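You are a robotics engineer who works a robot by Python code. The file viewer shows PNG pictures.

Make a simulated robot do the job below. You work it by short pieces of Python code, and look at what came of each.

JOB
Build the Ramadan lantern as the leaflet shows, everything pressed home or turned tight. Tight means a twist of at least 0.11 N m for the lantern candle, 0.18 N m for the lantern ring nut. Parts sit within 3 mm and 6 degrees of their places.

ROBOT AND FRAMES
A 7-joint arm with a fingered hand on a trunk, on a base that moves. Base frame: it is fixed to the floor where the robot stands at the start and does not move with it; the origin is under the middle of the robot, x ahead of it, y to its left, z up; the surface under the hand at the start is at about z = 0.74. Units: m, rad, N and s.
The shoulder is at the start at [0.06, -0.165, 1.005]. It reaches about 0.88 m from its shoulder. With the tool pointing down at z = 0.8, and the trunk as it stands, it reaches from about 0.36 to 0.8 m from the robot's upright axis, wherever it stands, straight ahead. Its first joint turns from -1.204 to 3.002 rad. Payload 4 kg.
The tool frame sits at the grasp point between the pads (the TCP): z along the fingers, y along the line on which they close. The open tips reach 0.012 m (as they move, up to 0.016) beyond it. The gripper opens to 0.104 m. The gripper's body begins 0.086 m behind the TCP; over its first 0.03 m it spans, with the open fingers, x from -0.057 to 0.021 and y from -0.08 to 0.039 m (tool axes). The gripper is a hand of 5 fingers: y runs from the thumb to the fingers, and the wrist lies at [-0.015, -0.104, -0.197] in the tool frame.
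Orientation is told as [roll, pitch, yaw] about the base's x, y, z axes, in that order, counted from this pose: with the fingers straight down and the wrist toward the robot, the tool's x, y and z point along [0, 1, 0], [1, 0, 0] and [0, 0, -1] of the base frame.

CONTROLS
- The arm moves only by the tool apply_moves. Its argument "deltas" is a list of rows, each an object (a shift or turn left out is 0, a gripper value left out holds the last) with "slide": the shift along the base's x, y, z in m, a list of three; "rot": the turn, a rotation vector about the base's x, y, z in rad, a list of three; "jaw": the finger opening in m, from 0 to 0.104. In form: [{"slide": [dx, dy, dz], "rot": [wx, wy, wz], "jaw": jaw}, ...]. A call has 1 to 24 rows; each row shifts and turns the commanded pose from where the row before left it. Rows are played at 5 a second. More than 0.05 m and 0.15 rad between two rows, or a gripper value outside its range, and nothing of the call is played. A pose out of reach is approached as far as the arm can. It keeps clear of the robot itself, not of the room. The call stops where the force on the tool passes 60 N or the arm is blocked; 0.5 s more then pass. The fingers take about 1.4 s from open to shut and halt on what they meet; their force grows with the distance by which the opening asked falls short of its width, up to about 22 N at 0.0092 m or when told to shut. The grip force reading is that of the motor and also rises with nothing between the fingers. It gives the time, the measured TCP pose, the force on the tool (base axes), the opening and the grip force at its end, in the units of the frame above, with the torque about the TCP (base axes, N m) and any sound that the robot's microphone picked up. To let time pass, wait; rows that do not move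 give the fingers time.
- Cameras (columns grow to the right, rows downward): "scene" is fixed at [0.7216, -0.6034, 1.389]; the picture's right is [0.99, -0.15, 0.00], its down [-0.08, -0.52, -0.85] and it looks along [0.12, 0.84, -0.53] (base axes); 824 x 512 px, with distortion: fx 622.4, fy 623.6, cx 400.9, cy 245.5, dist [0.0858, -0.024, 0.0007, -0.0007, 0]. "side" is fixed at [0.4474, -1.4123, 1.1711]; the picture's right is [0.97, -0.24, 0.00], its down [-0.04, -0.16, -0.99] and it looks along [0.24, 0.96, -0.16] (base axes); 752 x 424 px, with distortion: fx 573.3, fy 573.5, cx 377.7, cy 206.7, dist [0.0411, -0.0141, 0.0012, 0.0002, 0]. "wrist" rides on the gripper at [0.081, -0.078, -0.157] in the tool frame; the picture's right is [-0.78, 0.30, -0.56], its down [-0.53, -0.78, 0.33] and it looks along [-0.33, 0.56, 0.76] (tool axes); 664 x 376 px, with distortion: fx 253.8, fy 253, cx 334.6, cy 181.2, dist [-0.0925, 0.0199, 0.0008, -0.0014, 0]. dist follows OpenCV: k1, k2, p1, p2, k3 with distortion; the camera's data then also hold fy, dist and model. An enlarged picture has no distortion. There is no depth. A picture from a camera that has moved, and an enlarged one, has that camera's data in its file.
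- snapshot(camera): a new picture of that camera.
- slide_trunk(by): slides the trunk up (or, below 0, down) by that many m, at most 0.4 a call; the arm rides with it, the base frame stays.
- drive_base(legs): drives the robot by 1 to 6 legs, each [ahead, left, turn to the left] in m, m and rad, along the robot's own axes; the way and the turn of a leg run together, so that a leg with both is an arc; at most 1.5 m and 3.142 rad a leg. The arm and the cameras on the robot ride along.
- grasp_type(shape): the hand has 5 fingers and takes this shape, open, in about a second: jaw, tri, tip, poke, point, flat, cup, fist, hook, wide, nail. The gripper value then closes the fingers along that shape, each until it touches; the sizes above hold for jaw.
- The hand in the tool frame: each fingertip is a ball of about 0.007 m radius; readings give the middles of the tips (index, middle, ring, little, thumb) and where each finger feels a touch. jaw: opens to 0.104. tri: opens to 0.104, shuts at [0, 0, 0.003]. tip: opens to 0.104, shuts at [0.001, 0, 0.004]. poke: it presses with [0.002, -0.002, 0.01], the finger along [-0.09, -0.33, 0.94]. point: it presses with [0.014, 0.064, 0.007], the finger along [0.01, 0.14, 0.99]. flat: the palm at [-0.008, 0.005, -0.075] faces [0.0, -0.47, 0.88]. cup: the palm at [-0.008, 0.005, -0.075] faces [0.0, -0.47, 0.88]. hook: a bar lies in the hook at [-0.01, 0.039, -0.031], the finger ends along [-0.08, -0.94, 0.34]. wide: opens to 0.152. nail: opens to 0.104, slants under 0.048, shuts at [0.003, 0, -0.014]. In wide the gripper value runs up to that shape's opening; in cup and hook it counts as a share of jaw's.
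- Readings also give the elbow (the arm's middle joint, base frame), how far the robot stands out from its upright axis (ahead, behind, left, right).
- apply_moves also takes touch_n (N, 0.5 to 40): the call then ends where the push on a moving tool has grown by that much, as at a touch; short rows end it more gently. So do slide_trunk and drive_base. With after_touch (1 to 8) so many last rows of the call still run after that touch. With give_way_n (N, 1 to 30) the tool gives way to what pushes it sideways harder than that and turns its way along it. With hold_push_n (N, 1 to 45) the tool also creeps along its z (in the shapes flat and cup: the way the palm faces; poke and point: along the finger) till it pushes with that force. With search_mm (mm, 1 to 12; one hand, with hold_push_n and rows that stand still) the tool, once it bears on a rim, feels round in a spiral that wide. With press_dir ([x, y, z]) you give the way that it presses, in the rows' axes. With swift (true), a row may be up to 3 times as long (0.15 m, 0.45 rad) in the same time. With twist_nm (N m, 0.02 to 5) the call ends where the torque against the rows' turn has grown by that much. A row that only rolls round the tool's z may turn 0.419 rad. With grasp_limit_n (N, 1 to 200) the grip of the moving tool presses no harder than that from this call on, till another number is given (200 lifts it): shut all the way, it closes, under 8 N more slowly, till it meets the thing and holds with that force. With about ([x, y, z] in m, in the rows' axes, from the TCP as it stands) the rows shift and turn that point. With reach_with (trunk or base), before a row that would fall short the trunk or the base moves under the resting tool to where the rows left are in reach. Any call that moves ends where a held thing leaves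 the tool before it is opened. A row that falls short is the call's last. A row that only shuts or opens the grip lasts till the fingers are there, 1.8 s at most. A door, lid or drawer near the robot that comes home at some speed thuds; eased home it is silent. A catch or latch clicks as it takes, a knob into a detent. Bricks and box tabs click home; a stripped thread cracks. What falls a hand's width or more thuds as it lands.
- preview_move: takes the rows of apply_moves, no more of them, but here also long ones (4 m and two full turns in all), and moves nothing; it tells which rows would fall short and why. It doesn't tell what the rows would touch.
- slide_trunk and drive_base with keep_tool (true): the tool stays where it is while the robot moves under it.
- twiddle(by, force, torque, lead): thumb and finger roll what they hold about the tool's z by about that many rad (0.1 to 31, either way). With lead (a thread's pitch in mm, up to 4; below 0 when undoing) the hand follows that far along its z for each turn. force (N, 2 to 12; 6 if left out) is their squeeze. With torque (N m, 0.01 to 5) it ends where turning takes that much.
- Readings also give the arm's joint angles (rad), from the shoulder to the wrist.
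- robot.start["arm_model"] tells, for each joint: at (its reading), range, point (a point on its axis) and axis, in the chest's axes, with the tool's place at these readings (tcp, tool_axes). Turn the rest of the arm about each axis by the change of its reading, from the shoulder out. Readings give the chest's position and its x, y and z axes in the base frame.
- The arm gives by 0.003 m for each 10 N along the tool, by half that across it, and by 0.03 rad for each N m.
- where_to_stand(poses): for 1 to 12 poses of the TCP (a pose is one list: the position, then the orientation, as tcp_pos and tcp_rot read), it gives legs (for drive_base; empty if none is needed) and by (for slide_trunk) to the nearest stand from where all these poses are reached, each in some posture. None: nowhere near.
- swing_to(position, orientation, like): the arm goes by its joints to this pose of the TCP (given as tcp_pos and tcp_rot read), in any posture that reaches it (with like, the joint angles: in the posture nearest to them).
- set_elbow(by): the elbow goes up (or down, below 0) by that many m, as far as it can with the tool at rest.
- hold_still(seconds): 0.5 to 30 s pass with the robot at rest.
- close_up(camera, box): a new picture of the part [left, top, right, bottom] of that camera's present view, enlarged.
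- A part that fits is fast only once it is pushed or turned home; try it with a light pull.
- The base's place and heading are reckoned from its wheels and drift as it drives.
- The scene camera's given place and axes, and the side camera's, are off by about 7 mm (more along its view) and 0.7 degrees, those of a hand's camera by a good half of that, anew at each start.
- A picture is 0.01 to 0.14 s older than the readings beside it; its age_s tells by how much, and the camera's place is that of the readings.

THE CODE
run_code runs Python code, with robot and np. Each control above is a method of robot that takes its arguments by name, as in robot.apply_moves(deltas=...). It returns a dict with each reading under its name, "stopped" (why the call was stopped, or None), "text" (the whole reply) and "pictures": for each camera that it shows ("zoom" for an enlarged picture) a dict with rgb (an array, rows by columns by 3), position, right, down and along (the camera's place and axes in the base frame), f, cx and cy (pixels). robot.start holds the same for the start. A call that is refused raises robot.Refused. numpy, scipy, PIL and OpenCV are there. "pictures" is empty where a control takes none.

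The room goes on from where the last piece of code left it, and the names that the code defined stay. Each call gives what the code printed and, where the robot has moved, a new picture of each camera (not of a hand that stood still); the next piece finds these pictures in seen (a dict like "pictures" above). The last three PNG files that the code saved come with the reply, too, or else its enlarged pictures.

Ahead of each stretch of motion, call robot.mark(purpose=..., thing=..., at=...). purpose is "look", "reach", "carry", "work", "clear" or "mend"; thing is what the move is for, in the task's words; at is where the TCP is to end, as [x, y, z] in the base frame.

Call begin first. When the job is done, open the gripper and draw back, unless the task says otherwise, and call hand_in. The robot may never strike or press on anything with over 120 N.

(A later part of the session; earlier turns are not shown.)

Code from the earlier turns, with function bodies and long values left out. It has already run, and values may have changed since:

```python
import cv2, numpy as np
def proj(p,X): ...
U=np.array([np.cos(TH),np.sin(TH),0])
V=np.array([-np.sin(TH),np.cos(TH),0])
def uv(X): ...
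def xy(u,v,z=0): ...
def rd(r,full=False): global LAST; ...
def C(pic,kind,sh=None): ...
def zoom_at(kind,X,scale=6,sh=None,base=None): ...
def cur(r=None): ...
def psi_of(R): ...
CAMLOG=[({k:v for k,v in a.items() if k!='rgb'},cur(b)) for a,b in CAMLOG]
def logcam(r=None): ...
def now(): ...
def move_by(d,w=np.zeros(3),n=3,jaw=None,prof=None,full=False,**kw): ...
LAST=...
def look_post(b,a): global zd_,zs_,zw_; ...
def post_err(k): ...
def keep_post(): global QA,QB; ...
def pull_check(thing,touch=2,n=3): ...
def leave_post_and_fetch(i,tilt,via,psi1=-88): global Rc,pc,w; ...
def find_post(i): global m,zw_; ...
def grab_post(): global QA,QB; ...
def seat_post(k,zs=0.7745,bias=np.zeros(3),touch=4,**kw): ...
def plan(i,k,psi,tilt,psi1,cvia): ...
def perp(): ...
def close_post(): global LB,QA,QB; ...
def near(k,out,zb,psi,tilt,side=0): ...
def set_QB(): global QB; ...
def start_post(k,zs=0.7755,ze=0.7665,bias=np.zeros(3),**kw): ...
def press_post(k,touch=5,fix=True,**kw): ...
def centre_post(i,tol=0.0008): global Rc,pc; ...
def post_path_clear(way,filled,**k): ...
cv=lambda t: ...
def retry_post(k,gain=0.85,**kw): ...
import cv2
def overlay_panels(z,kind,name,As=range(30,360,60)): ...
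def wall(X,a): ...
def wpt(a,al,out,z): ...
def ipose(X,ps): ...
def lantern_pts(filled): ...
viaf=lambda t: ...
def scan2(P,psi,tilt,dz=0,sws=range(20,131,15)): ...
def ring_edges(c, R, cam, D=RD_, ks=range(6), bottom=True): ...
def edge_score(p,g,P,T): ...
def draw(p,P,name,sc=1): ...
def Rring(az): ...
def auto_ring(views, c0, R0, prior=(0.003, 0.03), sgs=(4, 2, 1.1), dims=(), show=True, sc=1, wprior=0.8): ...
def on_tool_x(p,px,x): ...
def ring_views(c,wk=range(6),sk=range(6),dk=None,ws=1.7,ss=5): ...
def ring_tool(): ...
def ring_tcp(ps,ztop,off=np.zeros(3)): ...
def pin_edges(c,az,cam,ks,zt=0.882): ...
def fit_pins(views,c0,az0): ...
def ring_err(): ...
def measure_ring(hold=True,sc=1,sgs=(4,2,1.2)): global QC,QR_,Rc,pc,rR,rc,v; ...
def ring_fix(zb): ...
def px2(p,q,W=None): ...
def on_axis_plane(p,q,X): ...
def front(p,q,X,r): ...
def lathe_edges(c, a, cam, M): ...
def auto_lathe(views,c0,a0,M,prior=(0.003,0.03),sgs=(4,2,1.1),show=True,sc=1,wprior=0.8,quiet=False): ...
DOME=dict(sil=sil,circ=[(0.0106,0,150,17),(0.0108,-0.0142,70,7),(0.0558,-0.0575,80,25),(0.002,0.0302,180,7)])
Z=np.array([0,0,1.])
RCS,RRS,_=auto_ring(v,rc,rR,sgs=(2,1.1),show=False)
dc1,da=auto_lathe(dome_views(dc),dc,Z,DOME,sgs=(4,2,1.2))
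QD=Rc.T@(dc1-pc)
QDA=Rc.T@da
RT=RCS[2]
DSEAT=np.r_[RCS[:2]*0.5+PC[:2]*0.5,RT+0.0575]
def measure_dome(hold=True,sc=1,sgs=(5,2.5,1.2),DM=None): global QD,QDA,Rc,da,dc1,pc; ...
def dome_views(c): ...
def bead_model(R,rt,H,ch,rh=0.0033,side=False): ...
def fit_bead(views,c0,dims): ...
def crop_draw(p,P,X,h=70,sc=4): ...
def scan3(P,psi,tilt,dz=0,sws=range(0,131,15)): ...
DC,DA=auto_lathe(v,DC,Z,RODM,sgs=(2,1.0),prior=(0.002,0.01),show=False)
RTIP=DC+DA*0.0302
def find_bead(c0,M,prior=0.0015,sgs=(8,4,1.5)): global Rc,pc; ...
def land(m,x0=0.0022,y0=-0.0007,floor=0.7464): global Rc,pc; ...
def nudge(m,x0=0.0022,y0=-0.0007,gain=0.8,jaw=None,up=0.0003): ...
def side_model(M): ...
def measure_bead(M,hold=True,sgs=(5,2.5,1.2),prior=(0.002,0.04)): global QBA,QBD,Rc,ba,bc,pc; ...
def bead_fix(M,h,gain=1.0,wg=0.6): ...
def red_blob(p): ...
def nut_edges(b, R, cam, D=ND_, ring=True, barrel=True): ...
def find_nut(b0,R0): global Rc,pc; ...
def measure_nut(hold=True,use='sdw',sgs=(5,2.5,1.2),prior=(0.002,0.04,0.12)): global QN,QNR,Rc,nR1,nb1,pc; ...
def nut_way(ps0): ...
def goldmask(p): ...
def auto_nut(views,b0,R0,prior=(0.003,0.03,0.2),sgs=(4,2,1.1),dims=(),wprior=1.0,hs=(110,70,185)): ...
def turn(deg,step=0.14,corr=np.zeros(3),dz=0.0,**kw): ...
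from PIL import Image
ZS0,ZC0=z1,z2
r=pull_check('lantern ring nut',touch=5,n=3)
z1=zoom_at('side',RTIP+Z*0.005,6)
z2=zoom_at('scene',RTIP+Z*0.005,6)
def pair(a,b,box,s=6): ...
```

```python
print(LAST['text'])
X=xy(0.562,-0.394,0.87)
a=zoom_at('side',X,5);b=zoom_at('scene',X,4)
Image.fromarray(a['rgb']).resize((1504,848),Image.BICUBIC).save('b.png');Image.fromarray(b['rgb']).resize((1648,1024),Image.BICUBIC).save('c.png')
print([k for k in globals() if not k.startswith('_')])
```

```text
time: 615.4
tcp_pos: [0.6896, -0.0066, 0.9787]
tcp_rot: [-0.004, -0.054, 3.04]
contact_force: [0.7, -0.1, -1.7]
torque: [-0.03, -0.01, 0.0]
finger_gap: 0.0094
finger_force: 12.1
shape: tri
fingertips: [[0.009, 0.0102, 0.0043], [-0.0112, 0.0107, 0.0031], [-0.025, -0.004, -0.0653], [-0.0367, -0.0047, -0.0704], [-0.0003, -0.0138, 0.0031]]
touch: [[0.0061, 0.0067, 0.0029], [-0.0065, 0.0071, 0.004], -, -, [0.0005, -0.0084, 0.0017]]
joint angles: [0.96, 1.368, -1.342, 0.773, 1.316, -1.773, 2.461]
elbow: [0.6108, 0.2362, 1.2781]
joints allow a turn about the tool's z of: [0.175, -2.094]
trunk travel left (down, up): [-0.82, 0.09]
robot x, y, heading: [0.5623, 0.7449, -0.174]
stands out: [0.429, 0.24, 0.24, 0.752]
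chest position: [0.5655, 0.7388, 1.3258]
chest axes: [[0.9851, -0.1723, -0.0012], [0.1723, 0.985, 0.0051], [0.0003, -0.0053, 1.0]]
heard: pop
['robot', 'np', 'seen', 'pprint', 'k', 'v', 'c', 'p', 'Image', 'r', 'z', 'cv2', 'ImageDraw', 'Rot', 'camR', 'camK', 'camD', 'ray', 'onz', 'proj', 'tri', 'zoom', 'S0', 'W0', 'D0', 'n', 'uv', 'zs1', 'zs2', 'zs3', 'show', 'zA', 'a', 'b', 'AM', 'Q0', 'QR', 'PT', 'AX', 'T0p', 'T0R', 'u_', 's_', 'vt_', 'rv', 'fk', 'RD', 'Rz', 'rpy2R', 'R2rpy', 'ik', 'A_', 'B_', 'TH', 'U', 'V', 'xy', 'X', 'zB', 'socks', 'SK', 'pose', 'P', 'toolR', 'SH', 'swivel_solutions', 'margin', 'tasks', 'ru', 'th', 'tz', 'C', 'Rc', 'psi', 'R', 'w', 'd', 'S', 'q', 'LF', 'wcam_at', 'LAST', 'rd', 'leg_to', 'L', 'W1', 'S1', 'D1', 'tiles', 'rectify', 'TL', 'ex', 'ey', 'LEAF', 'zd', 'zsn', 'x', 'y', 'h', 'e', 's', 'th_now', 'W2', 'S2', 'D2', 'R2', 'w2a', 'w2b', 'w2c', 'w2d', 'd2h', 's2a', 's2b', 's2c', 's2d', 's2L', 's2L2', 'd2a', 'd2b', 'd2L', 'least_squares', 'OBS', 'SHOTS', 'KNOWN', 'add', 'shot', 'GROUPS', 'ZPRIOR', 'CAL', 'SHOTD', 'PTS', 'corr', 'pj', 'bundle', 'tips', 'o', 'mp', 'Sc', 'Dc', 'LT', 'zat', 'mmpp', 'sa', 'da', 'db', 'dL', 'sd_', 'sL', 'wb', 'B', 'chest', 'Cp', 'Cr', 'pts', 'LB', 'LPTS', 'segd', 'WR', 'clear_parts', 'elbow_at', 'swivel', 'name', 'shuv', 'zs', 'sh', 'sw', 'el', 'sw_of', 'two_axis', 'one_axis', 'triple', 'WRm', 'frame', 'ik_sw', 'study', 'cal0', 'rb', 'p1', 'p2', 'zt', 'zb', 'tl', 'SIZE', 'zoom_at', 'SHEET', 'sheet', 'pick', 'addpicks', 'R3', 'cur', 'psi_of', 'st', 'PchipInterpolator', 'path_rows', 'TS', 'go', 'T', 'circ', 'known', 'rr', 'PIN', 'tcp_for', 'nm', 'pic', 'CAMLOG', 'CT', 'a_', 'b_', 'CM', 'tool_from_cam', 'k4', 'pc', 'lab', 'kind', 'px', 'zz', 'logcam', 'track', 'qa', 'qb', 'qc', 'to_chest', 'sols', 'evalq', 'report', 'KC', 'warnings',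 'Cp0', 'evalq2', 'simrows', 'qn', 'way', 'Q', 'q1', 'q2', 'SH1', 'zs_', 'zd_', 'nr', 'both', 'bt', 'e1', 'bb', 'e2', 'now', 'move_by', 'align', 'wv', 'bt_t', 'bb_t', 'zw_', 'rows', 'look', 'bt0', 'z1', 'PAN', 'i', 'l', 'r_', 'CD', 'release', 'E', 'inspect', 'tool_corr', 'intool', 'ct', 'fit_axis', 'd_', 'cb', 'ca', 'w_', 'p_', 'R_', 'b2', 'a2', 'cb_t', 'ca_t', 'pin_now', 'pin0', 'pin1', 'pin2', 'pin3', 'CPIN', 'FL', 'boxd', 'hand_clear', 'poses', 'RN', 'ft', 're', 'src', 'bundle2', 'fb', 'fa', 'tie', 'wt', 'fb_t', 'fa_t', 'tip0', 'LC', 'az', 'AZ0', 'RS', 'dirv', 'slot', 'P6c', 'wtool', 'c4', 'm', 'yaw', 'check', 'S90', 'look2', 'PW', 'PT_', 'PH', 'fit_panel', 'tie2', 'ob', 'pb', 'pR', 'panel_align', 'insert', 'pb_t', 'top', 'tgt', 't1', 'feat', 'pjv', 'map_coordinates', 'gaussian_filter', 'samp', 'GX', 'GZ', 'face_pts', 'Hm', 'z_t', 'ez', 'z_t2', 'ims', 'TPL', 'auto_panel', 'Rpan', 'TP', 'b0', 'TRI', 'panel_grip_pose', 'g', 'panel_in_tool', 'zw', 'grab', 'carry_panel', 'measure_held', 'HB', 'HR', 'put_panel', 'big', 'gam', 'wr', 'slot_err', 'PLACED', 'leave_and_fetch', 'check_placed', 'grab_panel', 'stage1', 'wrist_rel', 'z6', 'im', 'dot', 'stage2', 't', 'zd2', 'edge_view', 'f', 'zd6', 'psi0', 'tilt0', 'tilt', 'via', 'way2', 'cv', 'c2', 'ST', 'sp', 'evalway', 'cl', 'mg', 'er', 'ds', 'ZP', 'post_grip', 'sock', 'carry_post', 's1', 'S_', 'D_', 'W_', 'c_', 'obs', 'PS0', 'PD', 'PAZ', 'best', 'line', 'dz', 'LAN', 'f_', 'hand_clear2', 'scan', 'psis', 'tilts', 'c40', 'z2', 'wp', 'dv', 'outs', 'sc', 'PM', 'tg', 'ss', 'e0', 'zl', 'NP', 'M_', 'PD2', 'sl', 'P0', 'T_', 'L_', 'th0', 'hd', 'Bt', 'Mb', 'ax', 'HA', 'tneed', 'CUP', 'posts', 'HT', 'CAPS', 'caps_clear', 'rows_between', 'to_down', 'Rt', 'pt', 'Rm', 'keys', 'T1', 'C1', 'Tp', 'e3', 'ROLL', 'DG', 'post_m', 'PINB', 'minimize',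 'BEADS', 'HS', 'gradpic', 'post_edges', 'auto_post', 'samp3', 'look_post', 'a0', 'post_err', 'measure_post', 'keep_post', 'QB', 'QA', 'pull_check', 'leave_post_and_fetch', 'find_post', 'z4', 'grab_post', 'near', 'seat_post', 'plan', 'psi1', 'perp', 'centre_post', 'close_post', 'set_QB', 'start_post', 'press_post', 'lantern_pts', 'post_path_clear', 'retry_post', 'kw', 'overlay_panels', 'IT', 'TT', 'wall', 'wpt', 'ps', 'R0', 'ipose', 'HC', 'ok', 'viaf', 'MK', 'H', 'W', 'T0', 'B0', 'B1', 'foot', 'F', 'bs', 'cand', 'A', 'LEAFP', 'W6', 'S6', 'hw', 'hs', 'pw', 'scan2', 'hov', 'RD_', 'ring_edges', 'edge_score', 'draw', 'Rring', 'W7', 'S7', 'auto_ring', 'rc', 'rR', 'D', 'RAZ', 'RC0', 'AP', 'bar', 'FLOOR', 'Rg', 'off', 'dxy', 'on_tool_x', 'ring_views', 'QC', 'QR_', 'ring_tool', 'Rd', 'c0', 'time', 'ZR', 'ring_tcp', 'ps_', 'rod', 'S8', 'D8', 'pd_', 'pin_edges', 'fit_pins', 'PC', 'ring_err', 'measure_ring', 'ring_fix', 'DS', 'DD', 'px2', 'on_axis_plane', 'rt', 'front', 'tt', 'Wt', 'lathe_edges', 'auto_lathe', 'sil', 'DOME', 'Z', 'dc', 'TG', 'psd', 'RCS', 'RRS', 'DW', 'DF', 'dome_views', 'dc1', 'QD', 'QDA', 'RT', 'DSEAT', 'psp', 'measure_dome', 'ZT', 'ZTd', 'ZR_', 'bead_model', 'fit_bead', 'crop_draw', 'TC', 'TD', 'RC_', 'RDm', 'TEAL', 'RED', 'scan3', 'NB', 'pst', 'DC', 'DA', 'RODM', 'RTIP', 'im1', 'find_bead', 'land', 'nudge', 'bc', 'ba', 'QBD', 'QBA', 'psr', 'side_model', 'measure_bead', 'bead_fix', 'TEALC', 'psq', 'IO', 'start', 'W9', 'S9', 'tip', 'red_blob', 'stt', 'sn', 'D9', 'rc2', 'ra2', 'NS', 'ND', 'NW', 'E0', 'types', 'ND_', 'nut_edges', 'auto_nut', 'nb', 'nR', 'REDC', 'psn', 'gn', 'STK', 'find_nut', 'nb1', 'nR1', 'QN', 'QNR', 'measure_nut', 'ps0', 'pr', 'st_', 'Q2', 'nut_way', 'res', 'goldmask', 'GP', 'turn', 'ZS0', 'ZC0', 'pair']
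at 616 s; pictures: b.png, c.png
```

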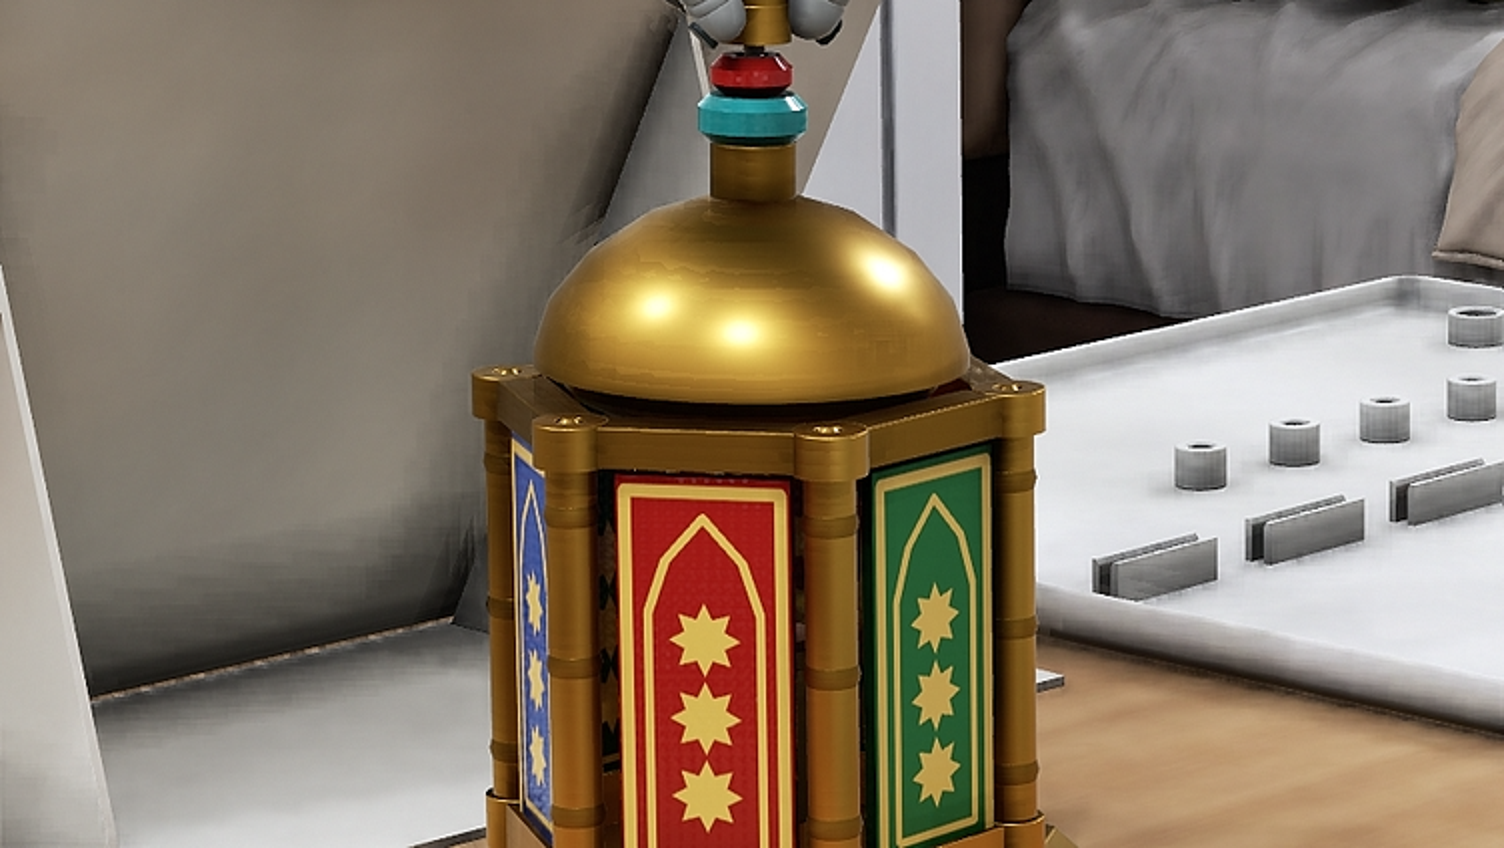

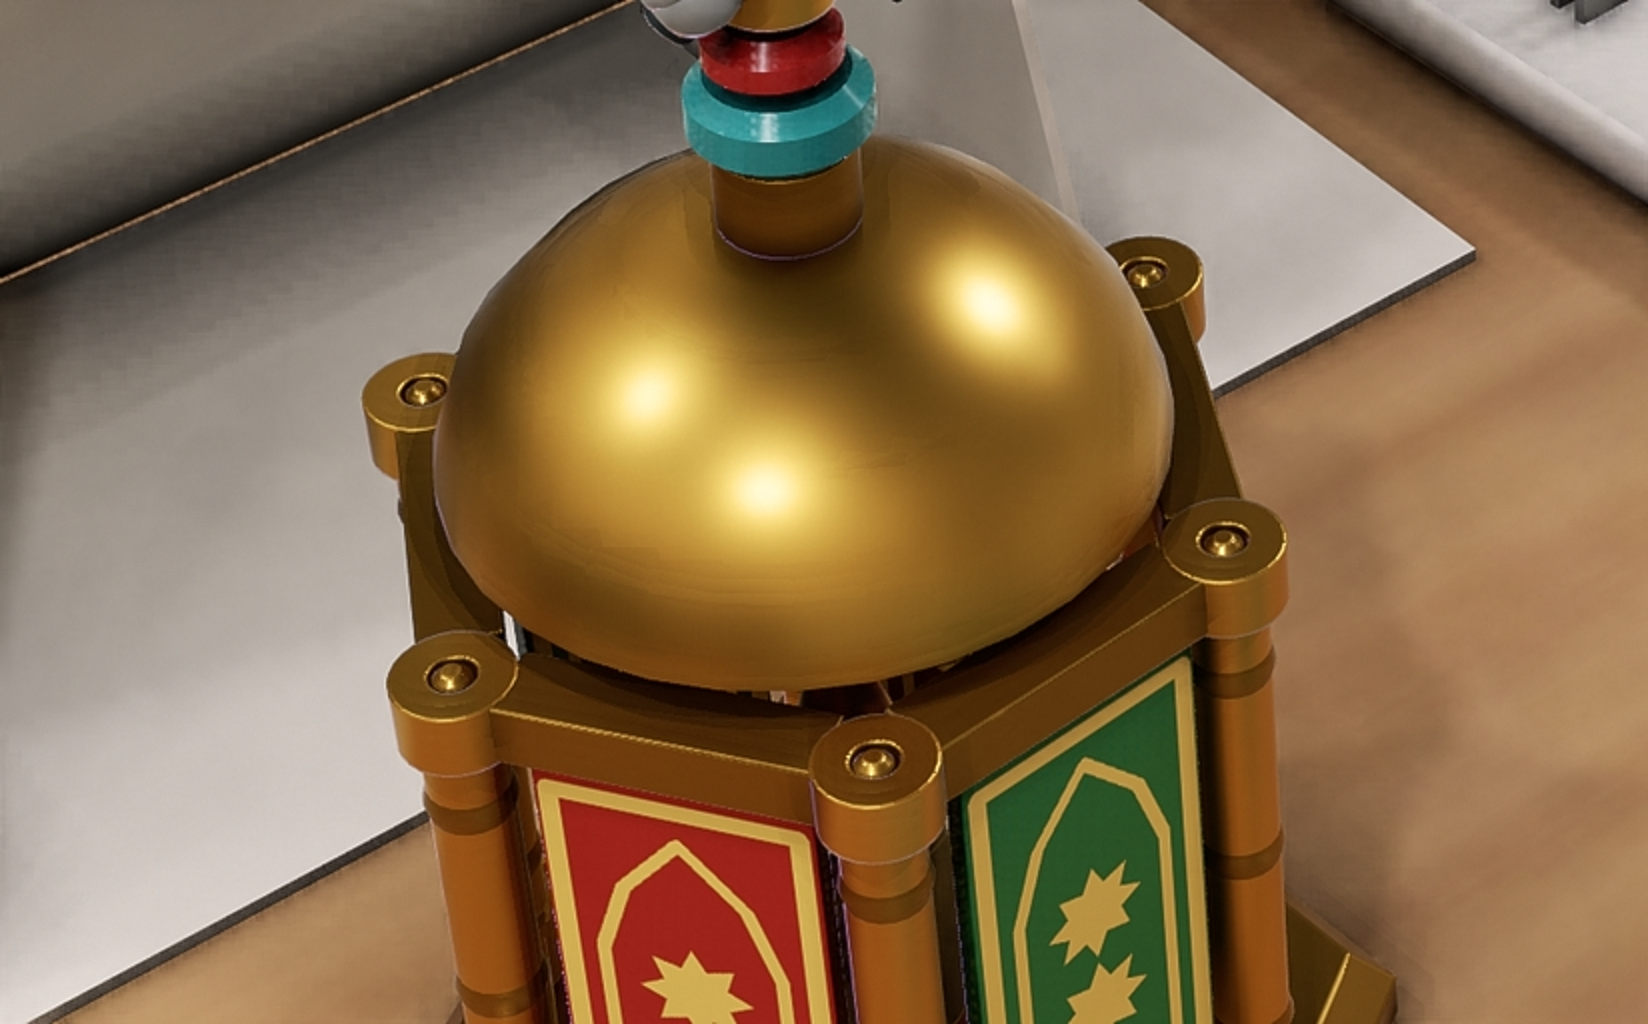

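```python
print('DOME',DOME);print('DSEAT',DSEAT,uv(DSEAT),'RCS',uv(RCS),RRS,'DC',uv(DC),DA,'dc1',uv(dc1),QD,QDA)
print(len(CAMLOG));
for c,(p,R) in CAMLOG[-40:]: print(uv(p),round(psi_of(R),1))
```

```text
DOME {'sil': [(0.003, np.float64(0.008), 1, 0), (0.003, np.float64(0.010857142857142857), 1, 0), (0.003, np.float64(0.013714285714285714), 1, 0), (0.003, np.float64(0.01657142857142857), 1, 0), (0.003, np.float64(0.019428571428571427), 1, 0), (0.003, np.float64(0.022285714285714284), 1, 0), (0.003, np.float64(0.025142857142857144), 1, 0), (0.003, np.float64(0.028), 1, 0), (0.0108, np.float64(-0.012), 1, 0), (0.0108, np.float64(-0.009250000000000001), 1, 0), (0.0108, np.float64(-0.006500000000000001), 1, 0), (0.0108, np.float64(-0.00375), 1, 0), (0.0108, np.float64(-0.001), 1, 0), (np.float64(0.05572352803930522), np.float64(-0.055197217925310474), np.float64(17.8965866443472), np.float64(1.1894535509759963)), (np.float64(0.05545224988916128), np.float64(-0.05259536698292168), np.float64(17.809460916856565), np.float64(2.533384822871034)), (np.float64(0.05498576073537875), np.float64(-0.05001078203669457), np.float64(17.659639757768637), np.float64(3.868397708318922)), (np.float64(0.054325702780322345), np.float64(-0.04745256171513115), np.float64(17.447650589124734), np.float64(5.189792502514903)), (np.float64(0.053474399655154436), np.float64(-0.044929711834181166), np.float64(17.174239685755076), np.float64(6.492917441022127)), (np.float64(0.05243484823985369), np.float64(-0.04245111369367058), np.float64(16.840369548134557), np.float64(7.77318507558338)), (np.float64(0.05121070811316615), np.float64(-0.04002549281206966), np.float64(16.44721551404984), np.float64(9.026088423517741)), (np.float64(0.04980628866962861), np.float64(-0.03766138820966505), np.float64(15.996161621005832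), np.float64(10.2472168338507)), (np.float64(0.04822653394901673), np.float64(-0.035367122348269664), np.float64(15.48879573393736), np.float64(11.432271514323523)), (np.float64(0.046477005231623555), np.float64(-0.03315077183329287), np.float64(14.926903955378128), np.float64(12.577080664621455)), (np.float64(0.04456386146063894), np.float64(-0.03102013898130988), np.float64(14.312464337765103), np.float64(13.677614162546552)), (np.float64(0.04249383756054991), np.float64(-0.028982724353222244), np.float64(13.647639920013203), np.float64(14.729997751434794)), (np.float64(0.04027422072788862), np.float64(-0.027045700349702106), np.float64(12.934771112873875), np.float64(15.730526678872883)), (np.float64(0.03791282477779263), np.float64(-0.025215885961873442), np.float64(12.17636745988381), np.float64(16.675678738701738)), (np.float64(0.035417962636686534), np.float64(-0.02349972276611656), np.float64(11.37509880290802), np.float64(17.562126670394342)), (np.float64(0.03279841707792), np.float64(-0.021903252247502315), np.float64(10.533785883377654), np.float64(18.386749872157896))], 'circ': [(0.0106, 0, 150, 17), (0.0108, -0.0142, 70, 7), (0.0558, -0.0575, 80, 25), (0.002, 0.0302, 180, 7)]}
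DSEAT [ 0.686  -0.0102  0.9396] [ 0.5617 -0.394   0.9396] RCS [ 0.5614 -0.3941  0.8821] [[ 0.0823  0.9966 -0.001 ]
 [-0.9966  0.0823 -0.001 ]
 [-0.001   0.0011  1.    ]] DC [ 0.5625 -0.3936  0.9383] [-0.0021 -0.0095  1.    ] dc1 [ 0.5621 -0.3928  0.9389] [-0.0011 -0.0017 -0.0001] [-0.0253  0.0517 -0.9983]
148
[ 0.6082 -0.4173  0.8771] 149.7
[ 0.6089 -0.4185  0.87  ] 149.5
[ 0.6089 -0.4186  0.8644] 149.7
[ 0.6089 -0.4185  0.8649] 149.7
[ 0.9503 -0.3942  0.8189] -154.6
[ 0.9519 -0.3928  0.8102] -154.6
[ 0.5595 -0.394   0.9532] -169.9
[ 0.562  -0.3939  0.9494] -170.4
[ 0.5629 -0.3944  0.9377] -170.3
[ 0.5629 -0.3945  0.938 ] -170.3
[ 1.0591 -0.3626  0.7795] -115.0
[ 1.0623 -0.3625  0.7466] -115.0
[ 1.0667 -0.36    0.7381] -115.0
[ 1.0635 -0.3628  0.7379] -115.0
[ 1.0641 -0.3626  0.738 ] -115.0
[ 1.0626 -0.3617  0.7522] -115.0
[ 0.5642 -0.392   0.9699] 165.5
[ 0.5635 -0.39    0.9637] 165.3
[ 0.564  -0.3913  0.9317] 165.3
[ 0.8951 -0.272   0.7862] 176.9
[ 0.9079 -0.2931  0.7698] 176.8
[ 0.9064 -0.2927  0.7641] 176.8
[ 0.9408 -0.3211  0.7672] 176.9
[ 0.8906 -0.3167  0.746 ] -178.1
[ 0.8904 -0.3148  0.7391] -178.1
[ 0.892  -0.3164  0.737 ] -178.1
[ 0.892  -0.3157  0.7539] -178.1
[ 0.5606 -0.3883  0.9689] 166.1
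[ 0.5629 -0.3914  0.9623] 166.1
[ 0.5634 -0.3902  0.9441] 166.1
[ 0.9125 -0.1874  0.8188] -94.5
[ 0.9146 -0.1867  0.766 ] -94.5
[ 0.9135 -0.184   0.7577] -94.5
[ 0.9136 -0.1839  0.7578] -94.5
[ 0.9143 -0.1854  0.7752] -94.5
[ 0.5588 -0.3926  0.9899] -58.1
[ 0.5649 -0.3942  0.9835] -58.1
[ 0.5652 -0.3938  0.9768] -58.1
[ 0.5647 -0.394   0.9767] -138.0
[ 0.5653 -0.3947  0.9735] 139.7
at 616 s; pictures: none, as the robot has not moved
```

```python
c0=DC+Z*0.0043
vs=dome_views(c0)
dc1,da=auto_lathe(vs,c0,np.array([0,0,1.]),DOME,sgs=(4,2,1.1))
lip=dc1-da*0.065
print('RT',RT,'lip off',(uv(lip-np.r_[DSEAT[:2],RT])*1e3).round(1),'vs seated',(uv(dc1-DC)*1e3).round(1), 'lip vs seated lip',(uv(lip-(DC-DA*0.065))*1e3).round(1))
```

```text
at [ 0.5639 -0.3926  0.9425] lean uv deg [2.51 0.51] match [0.69, 0.71, 0.53] wrist off [ 0.8 -0.1 -0.5]
RT 0.8821499613786468 lip off [-0.7  0.9 -4.5] vs seated [1.4 1.  4.3] lip vs seated lip [-1.9 -0.   4.3]
at 616 s; pictures: a.png, b.png, c.png
```

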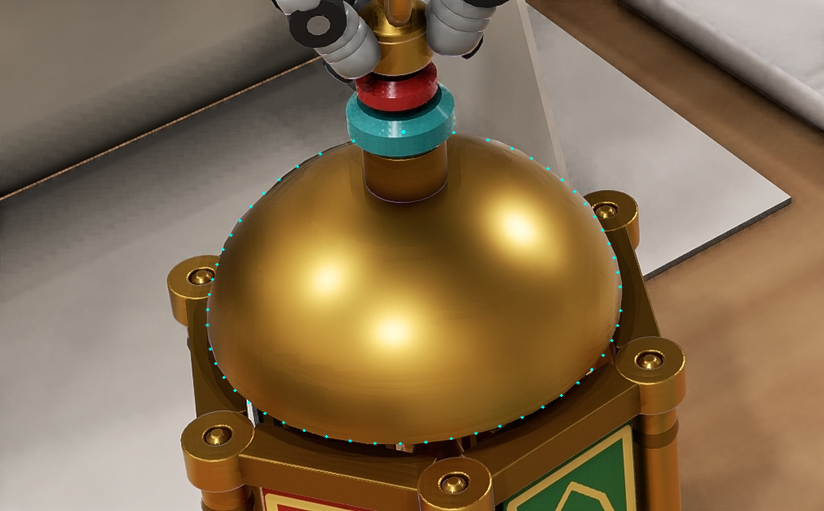

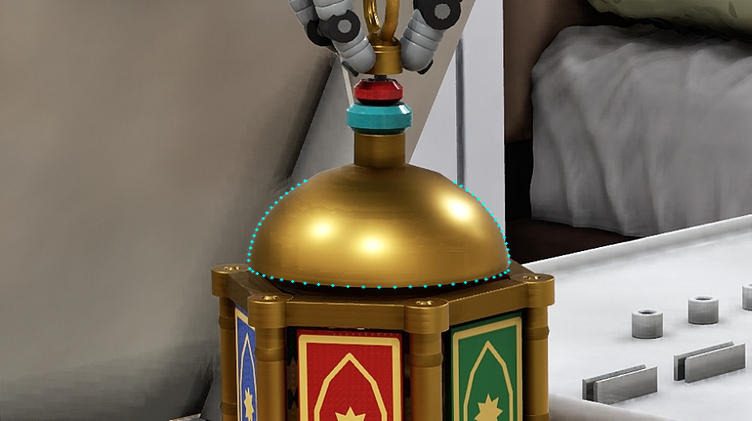

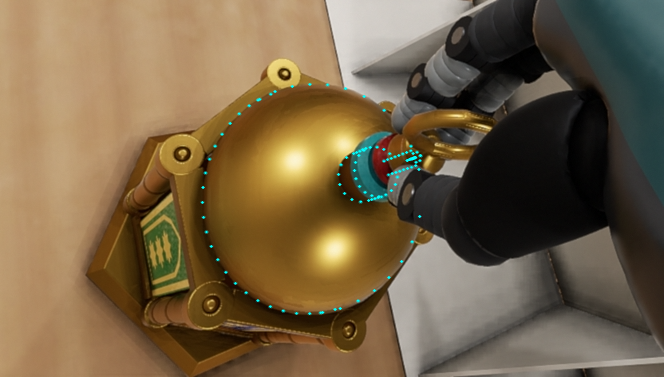

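```python
d=U*-0.0014+V*-0.0012+Z*0.006
robot.mark(purpose='mend',thing='dome',at=(cur()[0]+d).tolist())
r=move_by(d,n=4);print([l for l in r['text'].split('\n') if 'heard' in l]);logcam()
c0=dc1+d
dc1,da=auto_lathe(dome_views(c0),c0,np.array([0,0,1.]),DOME,sgs=(4,2,1.1))
lip=dc1-da*0.065
print('lip off',(uv(lip-np.r_[DSEAT[:2],RT])*1e3).round(1),'vs seated',(uv(dc1-DC)*1e3).round(1), 'lip vs seated lip',(uv(lip-(DC-DA*0.065))*1e3).round(1))
```

```text
t 616.7 uvz [ 0.5651 -0.3962  0.9851] rpy [-0.004, -0.054, 3.04] F [0.4, 0.2, -1.2] T [0.02, 0.0, 0.02] gap 0.0093 11.9 stop: None
[]
at [ 0.561  -0.3947  0.9477] lean uv deg [ 0.52 -0.11] match [0.63, 0.61, 0.57] wrist off [ 0.6 -1.  -0.4]
lip off [-1.3 -0.6  0.6] vs seated [-1.5 -1.1  9.4] lip vs seated lip [-2.5 -1.4  9.4]
at 617 s; pictures: scene, wrist, side, a.png, b.png, c.png
```

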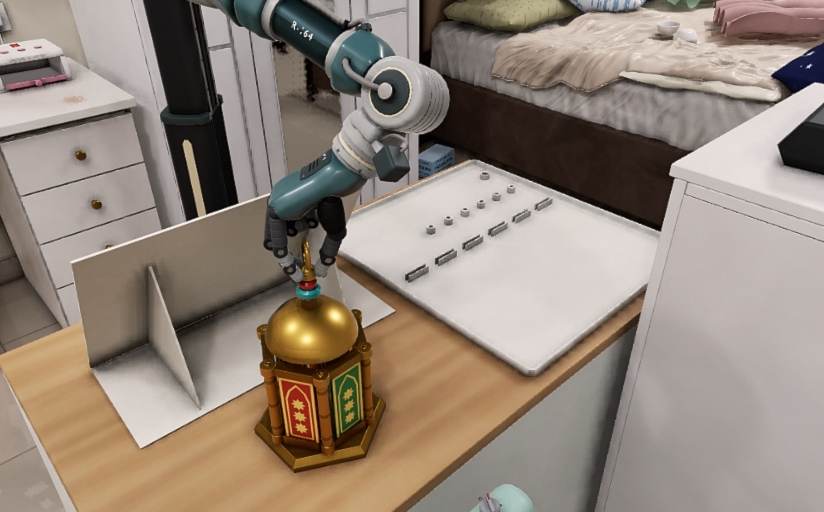

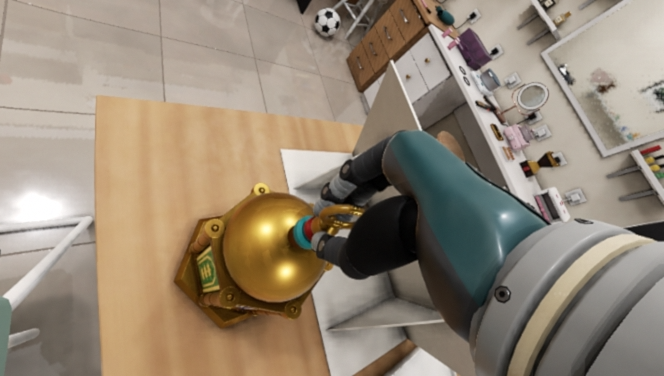

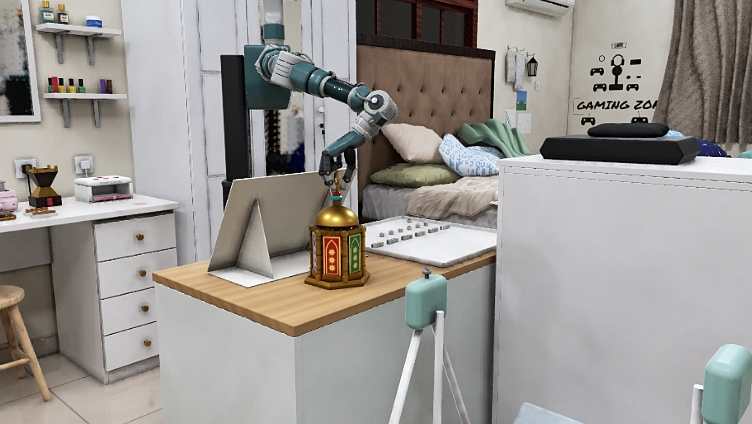

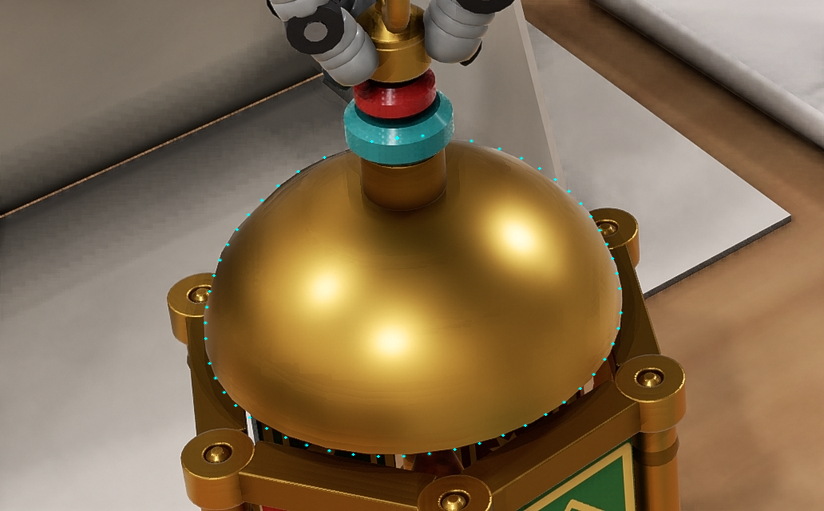

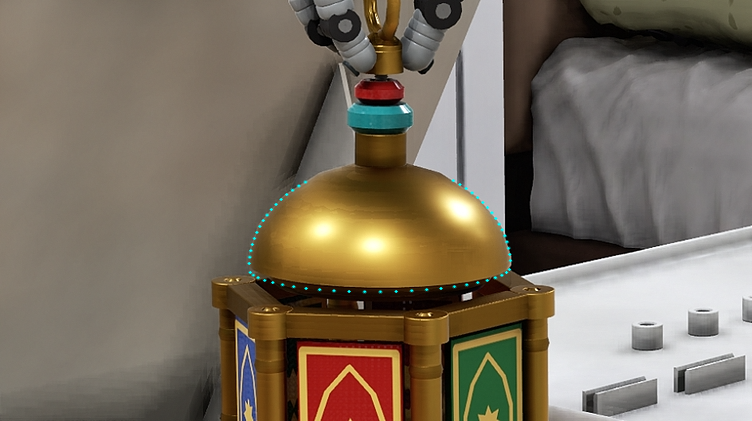

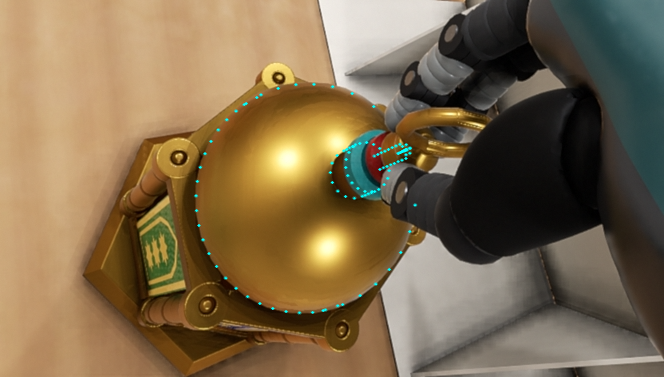

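```python
z1=zoom_at('side',RTIP+Z*0.005,6);z2=zoom_at('scene',RTIP+Z*0.005,6)
def shift_of(a,b,box,rng=60):
    A_=a['rgb'][box[1]:box[3],box[0]:box[2]].astype(np.float32);B_=b['rgb'].astype(np.float32)
    x0,y0=max(box[0]-rng,0),max(box[1]-rng,0);Bs=B_[y0:box[3]+rng,x0:box[2]+rng]
    m=cv2.matchTemplate(Bs,A_,cv2.TM_CCOEFF_NORMED);j,i=np.unravel_index(m.argmax(),m.shape)
    def sub(a,b,c): return 0.5*(a-c)/(a-2*b+c)
    return np.array([x0+i+sub(*m[j,i-1:i+2])-box[0],y0+j+sub(*m[j-1:j+2,i])-box[1]]),float(m.max())
def disp(pa,pb,X):
    # displacement of X from pixel shifts in two cameras
    J=[];y=[]
    for (p,s) in (pa,pb):
        J.append(np.array([(proj(p,X+e*1e-3)-proj(p,X)) for e in np.eye(3)]).T);y.append(s)
    J=np.vstack(J);y=np.concatenate(y);x=np.linalg.lstsq(J,y,rcond=None)[0];return x*1e-3,(J@x-y).round(2)
s1,m1=shift_of(ZS0,z1,(350,262,408,296));s2,m2=shift_of(ZC0,z2,(362,350,494,432),80)
print(s1,m1,s2,m2)
dd,rs=disp((C(ZS0,'side'),s1),(C(ZC0,'scene'),s2),DC+Z*0.01);print('beads moved',uv(dd)*1e3,rs)
a=zoom_at('side',DC-Z*0.05,6);b=zoom_at('scene',DC-Z*0.06,5)
Image.fromarray(a['rgb']).crop((180,110,580,330)).resize((1600,880),Image.BICUBIC).save('b.png');Image.fromarray(b['rgb']).resize((1648,1024),Image.BICUBIC).save('c.png')
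dc2,da2=auto_lathe(dome_views(c0),DC+dd,np.array([0,0,1.]),DOME,sgs=(2,1.1),show=False)
print((uv(dc2-DC)*1e3).round(1),'lip off',(uv(dc2-da2*0.065-np.r_[DSEAT[:2],RT])*1e3).round(1))
```

```text
[  1.7759 -22.2663] 0.9351444840431213 [ -0.5602 -36.6264] 0.9677212834358215
beads moved [-0.0696 -1.3817  9.7277] [ 0.05  0.02 -0.02 -0.01]
at [ 0.5614 -0.3945  0.9475] lean uv deg [ 0.4  -0.29] match [0.63, 0.62, 0.56] wrist off [ 0.2 -1.2 -0.5]
[-1.1 -1.   9.2] lip off [-0.7 -0.2  0.3]
at 617 s; pictures: b.png, c.png
```

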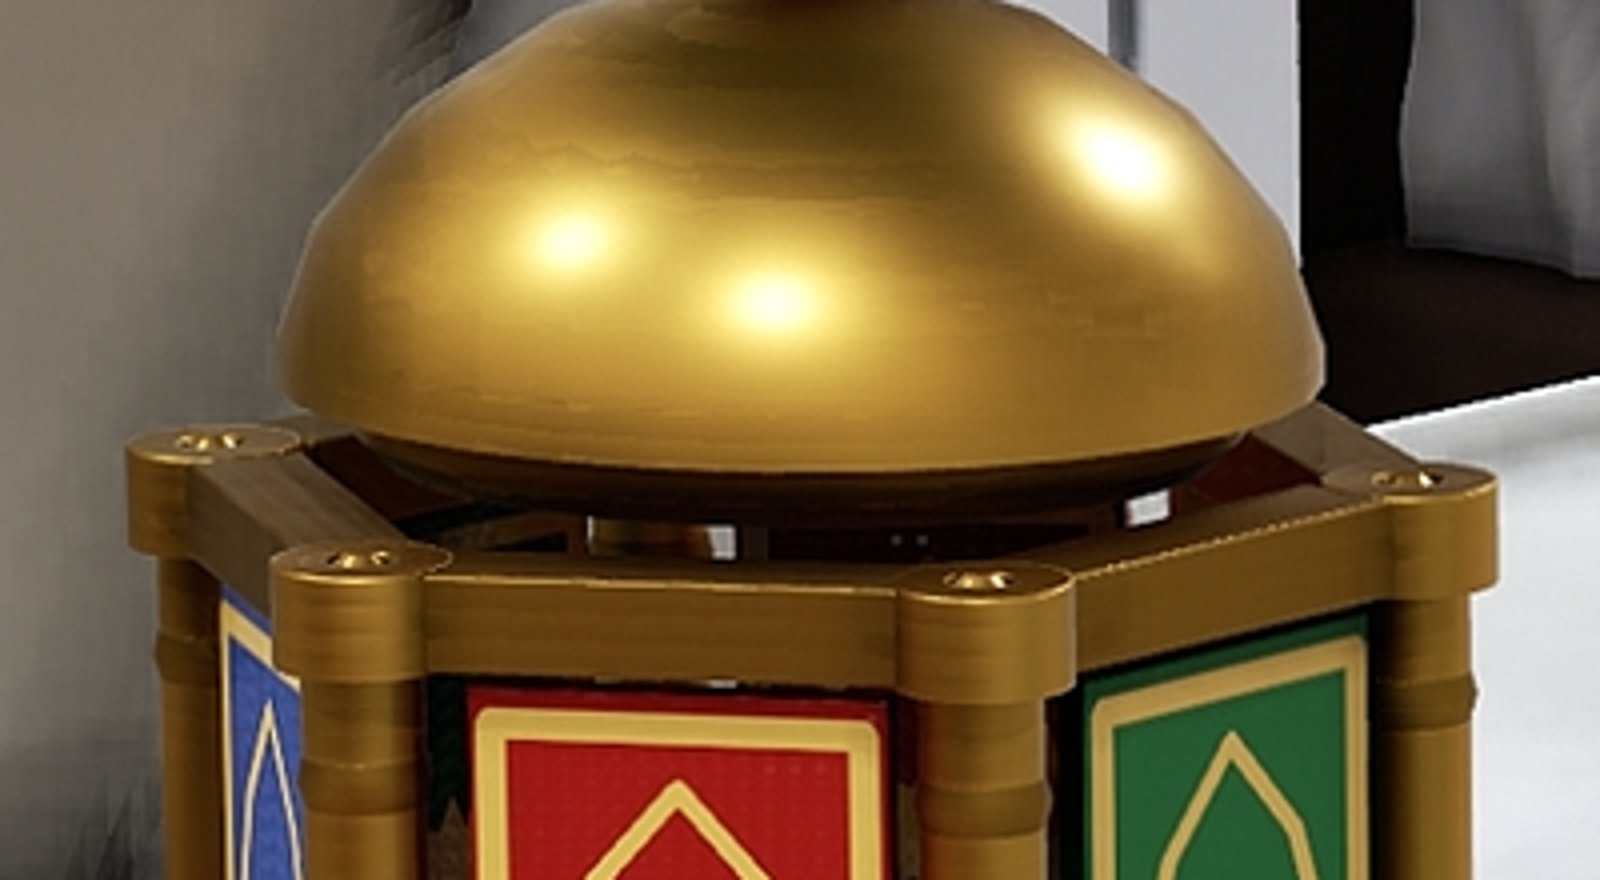

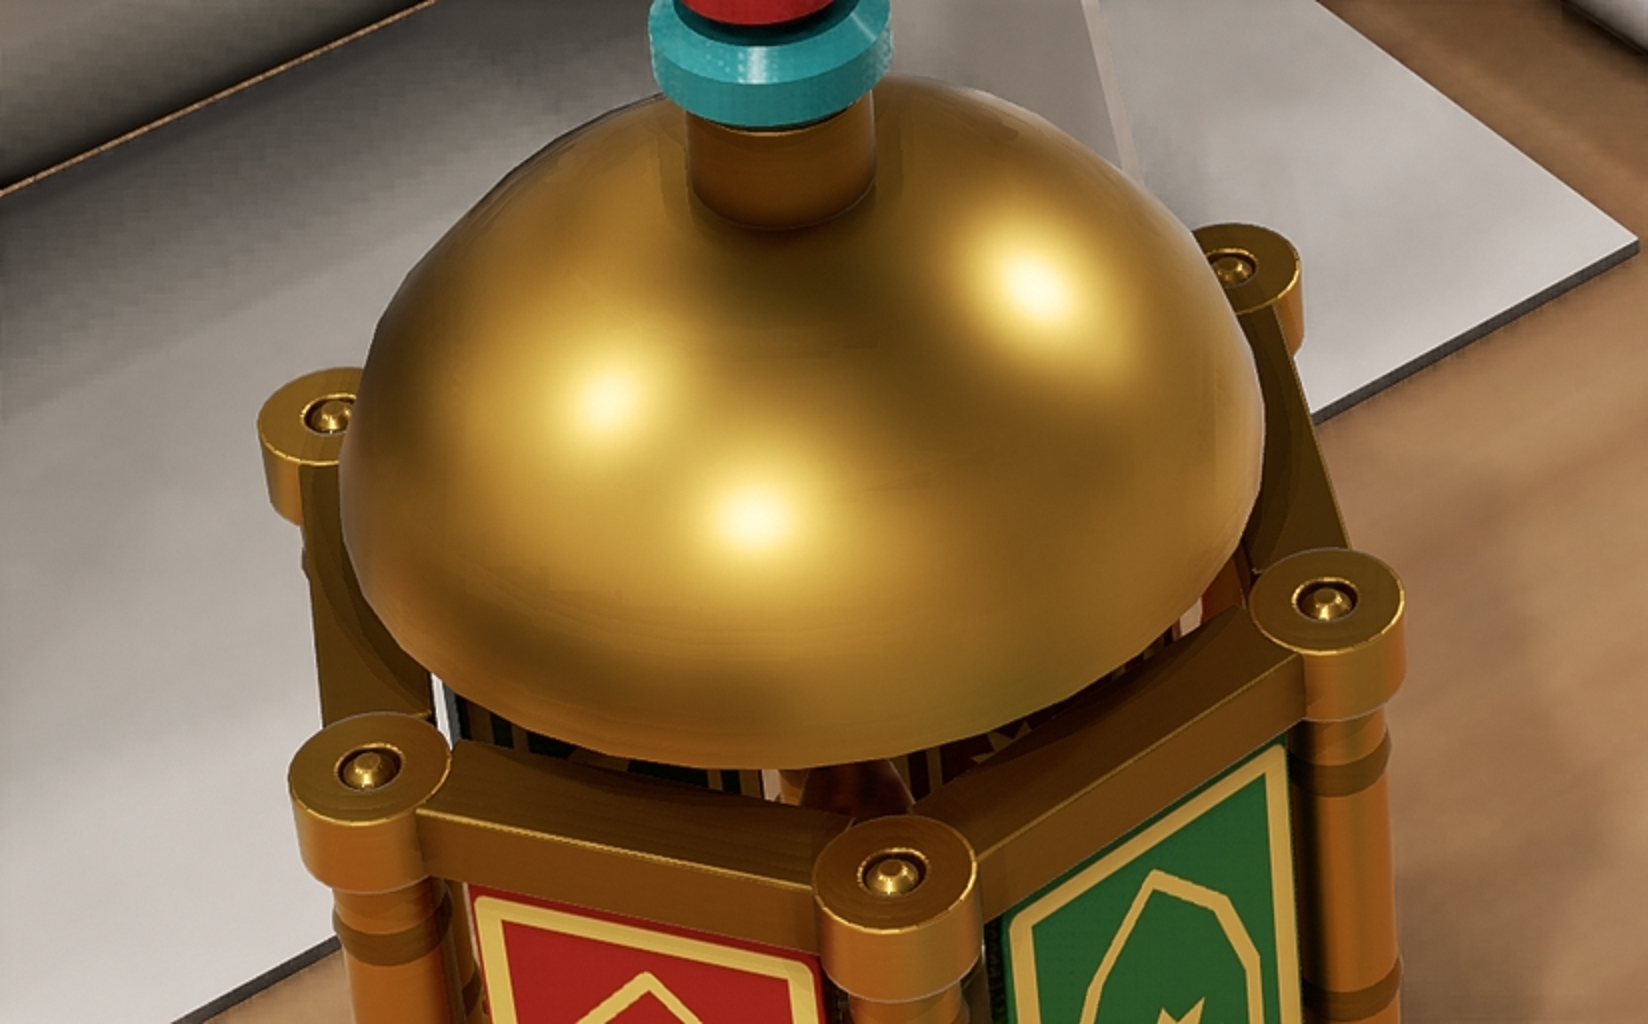

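```python
e=U*0.0005+V*0.0007
robot.mark(purpose='mend',thing='dome',at=(cur()[0]+e-Z*0.0097).tolist())
rows=[{'slide':(e*0.5-Z*0.0015).tolist()},{'slide':(e*0.5-Z*0.0025).tolist()},{'slide':[0,0,-0.0025]}]+[{'slide':[0,0,-0.0015]}]*6
r=rd(robot.apply_moves(deltas=rows,touch_n=9));print(r['text']);logcam()
z1=zoom_at('side',RTIP+Z*0.005,6);z2=zoom_at('scene',RTIP+Z*0.005,6)
def beads_moved():
    s1,m1=shift_of(ZS0,z1,(350,262,408,296));s2,m2=shift_of(ZC0,z2,(362,350,494,432),80)
    dd,rs=disp((C(ZS0,'side'),s1),(C(ZC0,'scene'),s2),DC+Z*0.01);print('beads moved',(uv(dd)*1e3).round(2),rs,round(m1,2),round(m2,2))
beads_moved()
Image.fromarray(pair(ZS0,z1,(325,185,435,305),7)).save('a.png')
a=zoom_at('side',DC-Z*0.05,6);b=zoom_at('scene',DC-Z*0.06,5)
Image.fromarray(a['rgb']).crop((180,110,580,330)).resize((1600,880),Image.BICUBIC).save('b.png');Image.fromarray(b['rgb']).save('c.png')
```

```text
t 618.8 uvz [ 0.564  -0.3942  0.9713] rpy [-0.003, -0.054, 3.038] F [-0.5, -0.1, 6.4] T [-0.02, 0.0, 0.01] gap 0.01 11.8 stop: None
time: 618.8
tcp_pos: [0.688, -0.009, 0.9713]
tcp_rot: [-0.003, -0.054, 3.038]
contact_force: [-0.5, -0.1, 6.4]
torque: [-0.02, 0.0, 0.01]
finger_gap: 0.01
finger_force: 11.8
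shape: tri
fingertips: [[0.0086, 0.0088, 0.0035], [-0.0108, 0.0079, 0.002], [-0.025, -0.004, -0.0653], [-0.0367, -0.0047, -0.0704], [-0.0003, -0.0138, 0.0031]]
touch: [[0.0066, 0.0055, 0.004], [-0.006, 0.0059, 0.0015], -, -, [-0.0005, -0.0084, 0.0031]]
joint angles: [0.941, 1.347, -1.339, 0.733, 1.318, -1.752, 2.447]
elbow: [0.6149, 0.237, 1.2749]
joints allow a turn about the tool's z of: [0.175, -2.094]
trunk travel left (down, up): [-0.82, 0.09]
robot x, y, heading: [0.5623, 0.7448, -0.174]
stands out: [0.429, 0.24, 0.24, 0.753]
chest position: [0.5645, 0.7405, 1.3254]
chest axes: [[0.9851, -0.1719, -0.0011], [0.1719, 0.9851, 0.0039], [0.0004, -0.004, 1.0]]
beads moved [ 1.13 -0.16 -0.23] [ 0.12  0.05 -0.06 -0.02] 0.97 0.99
at 619 s; pictures: scene, wrist, side, a.png, b.png, c.png
```

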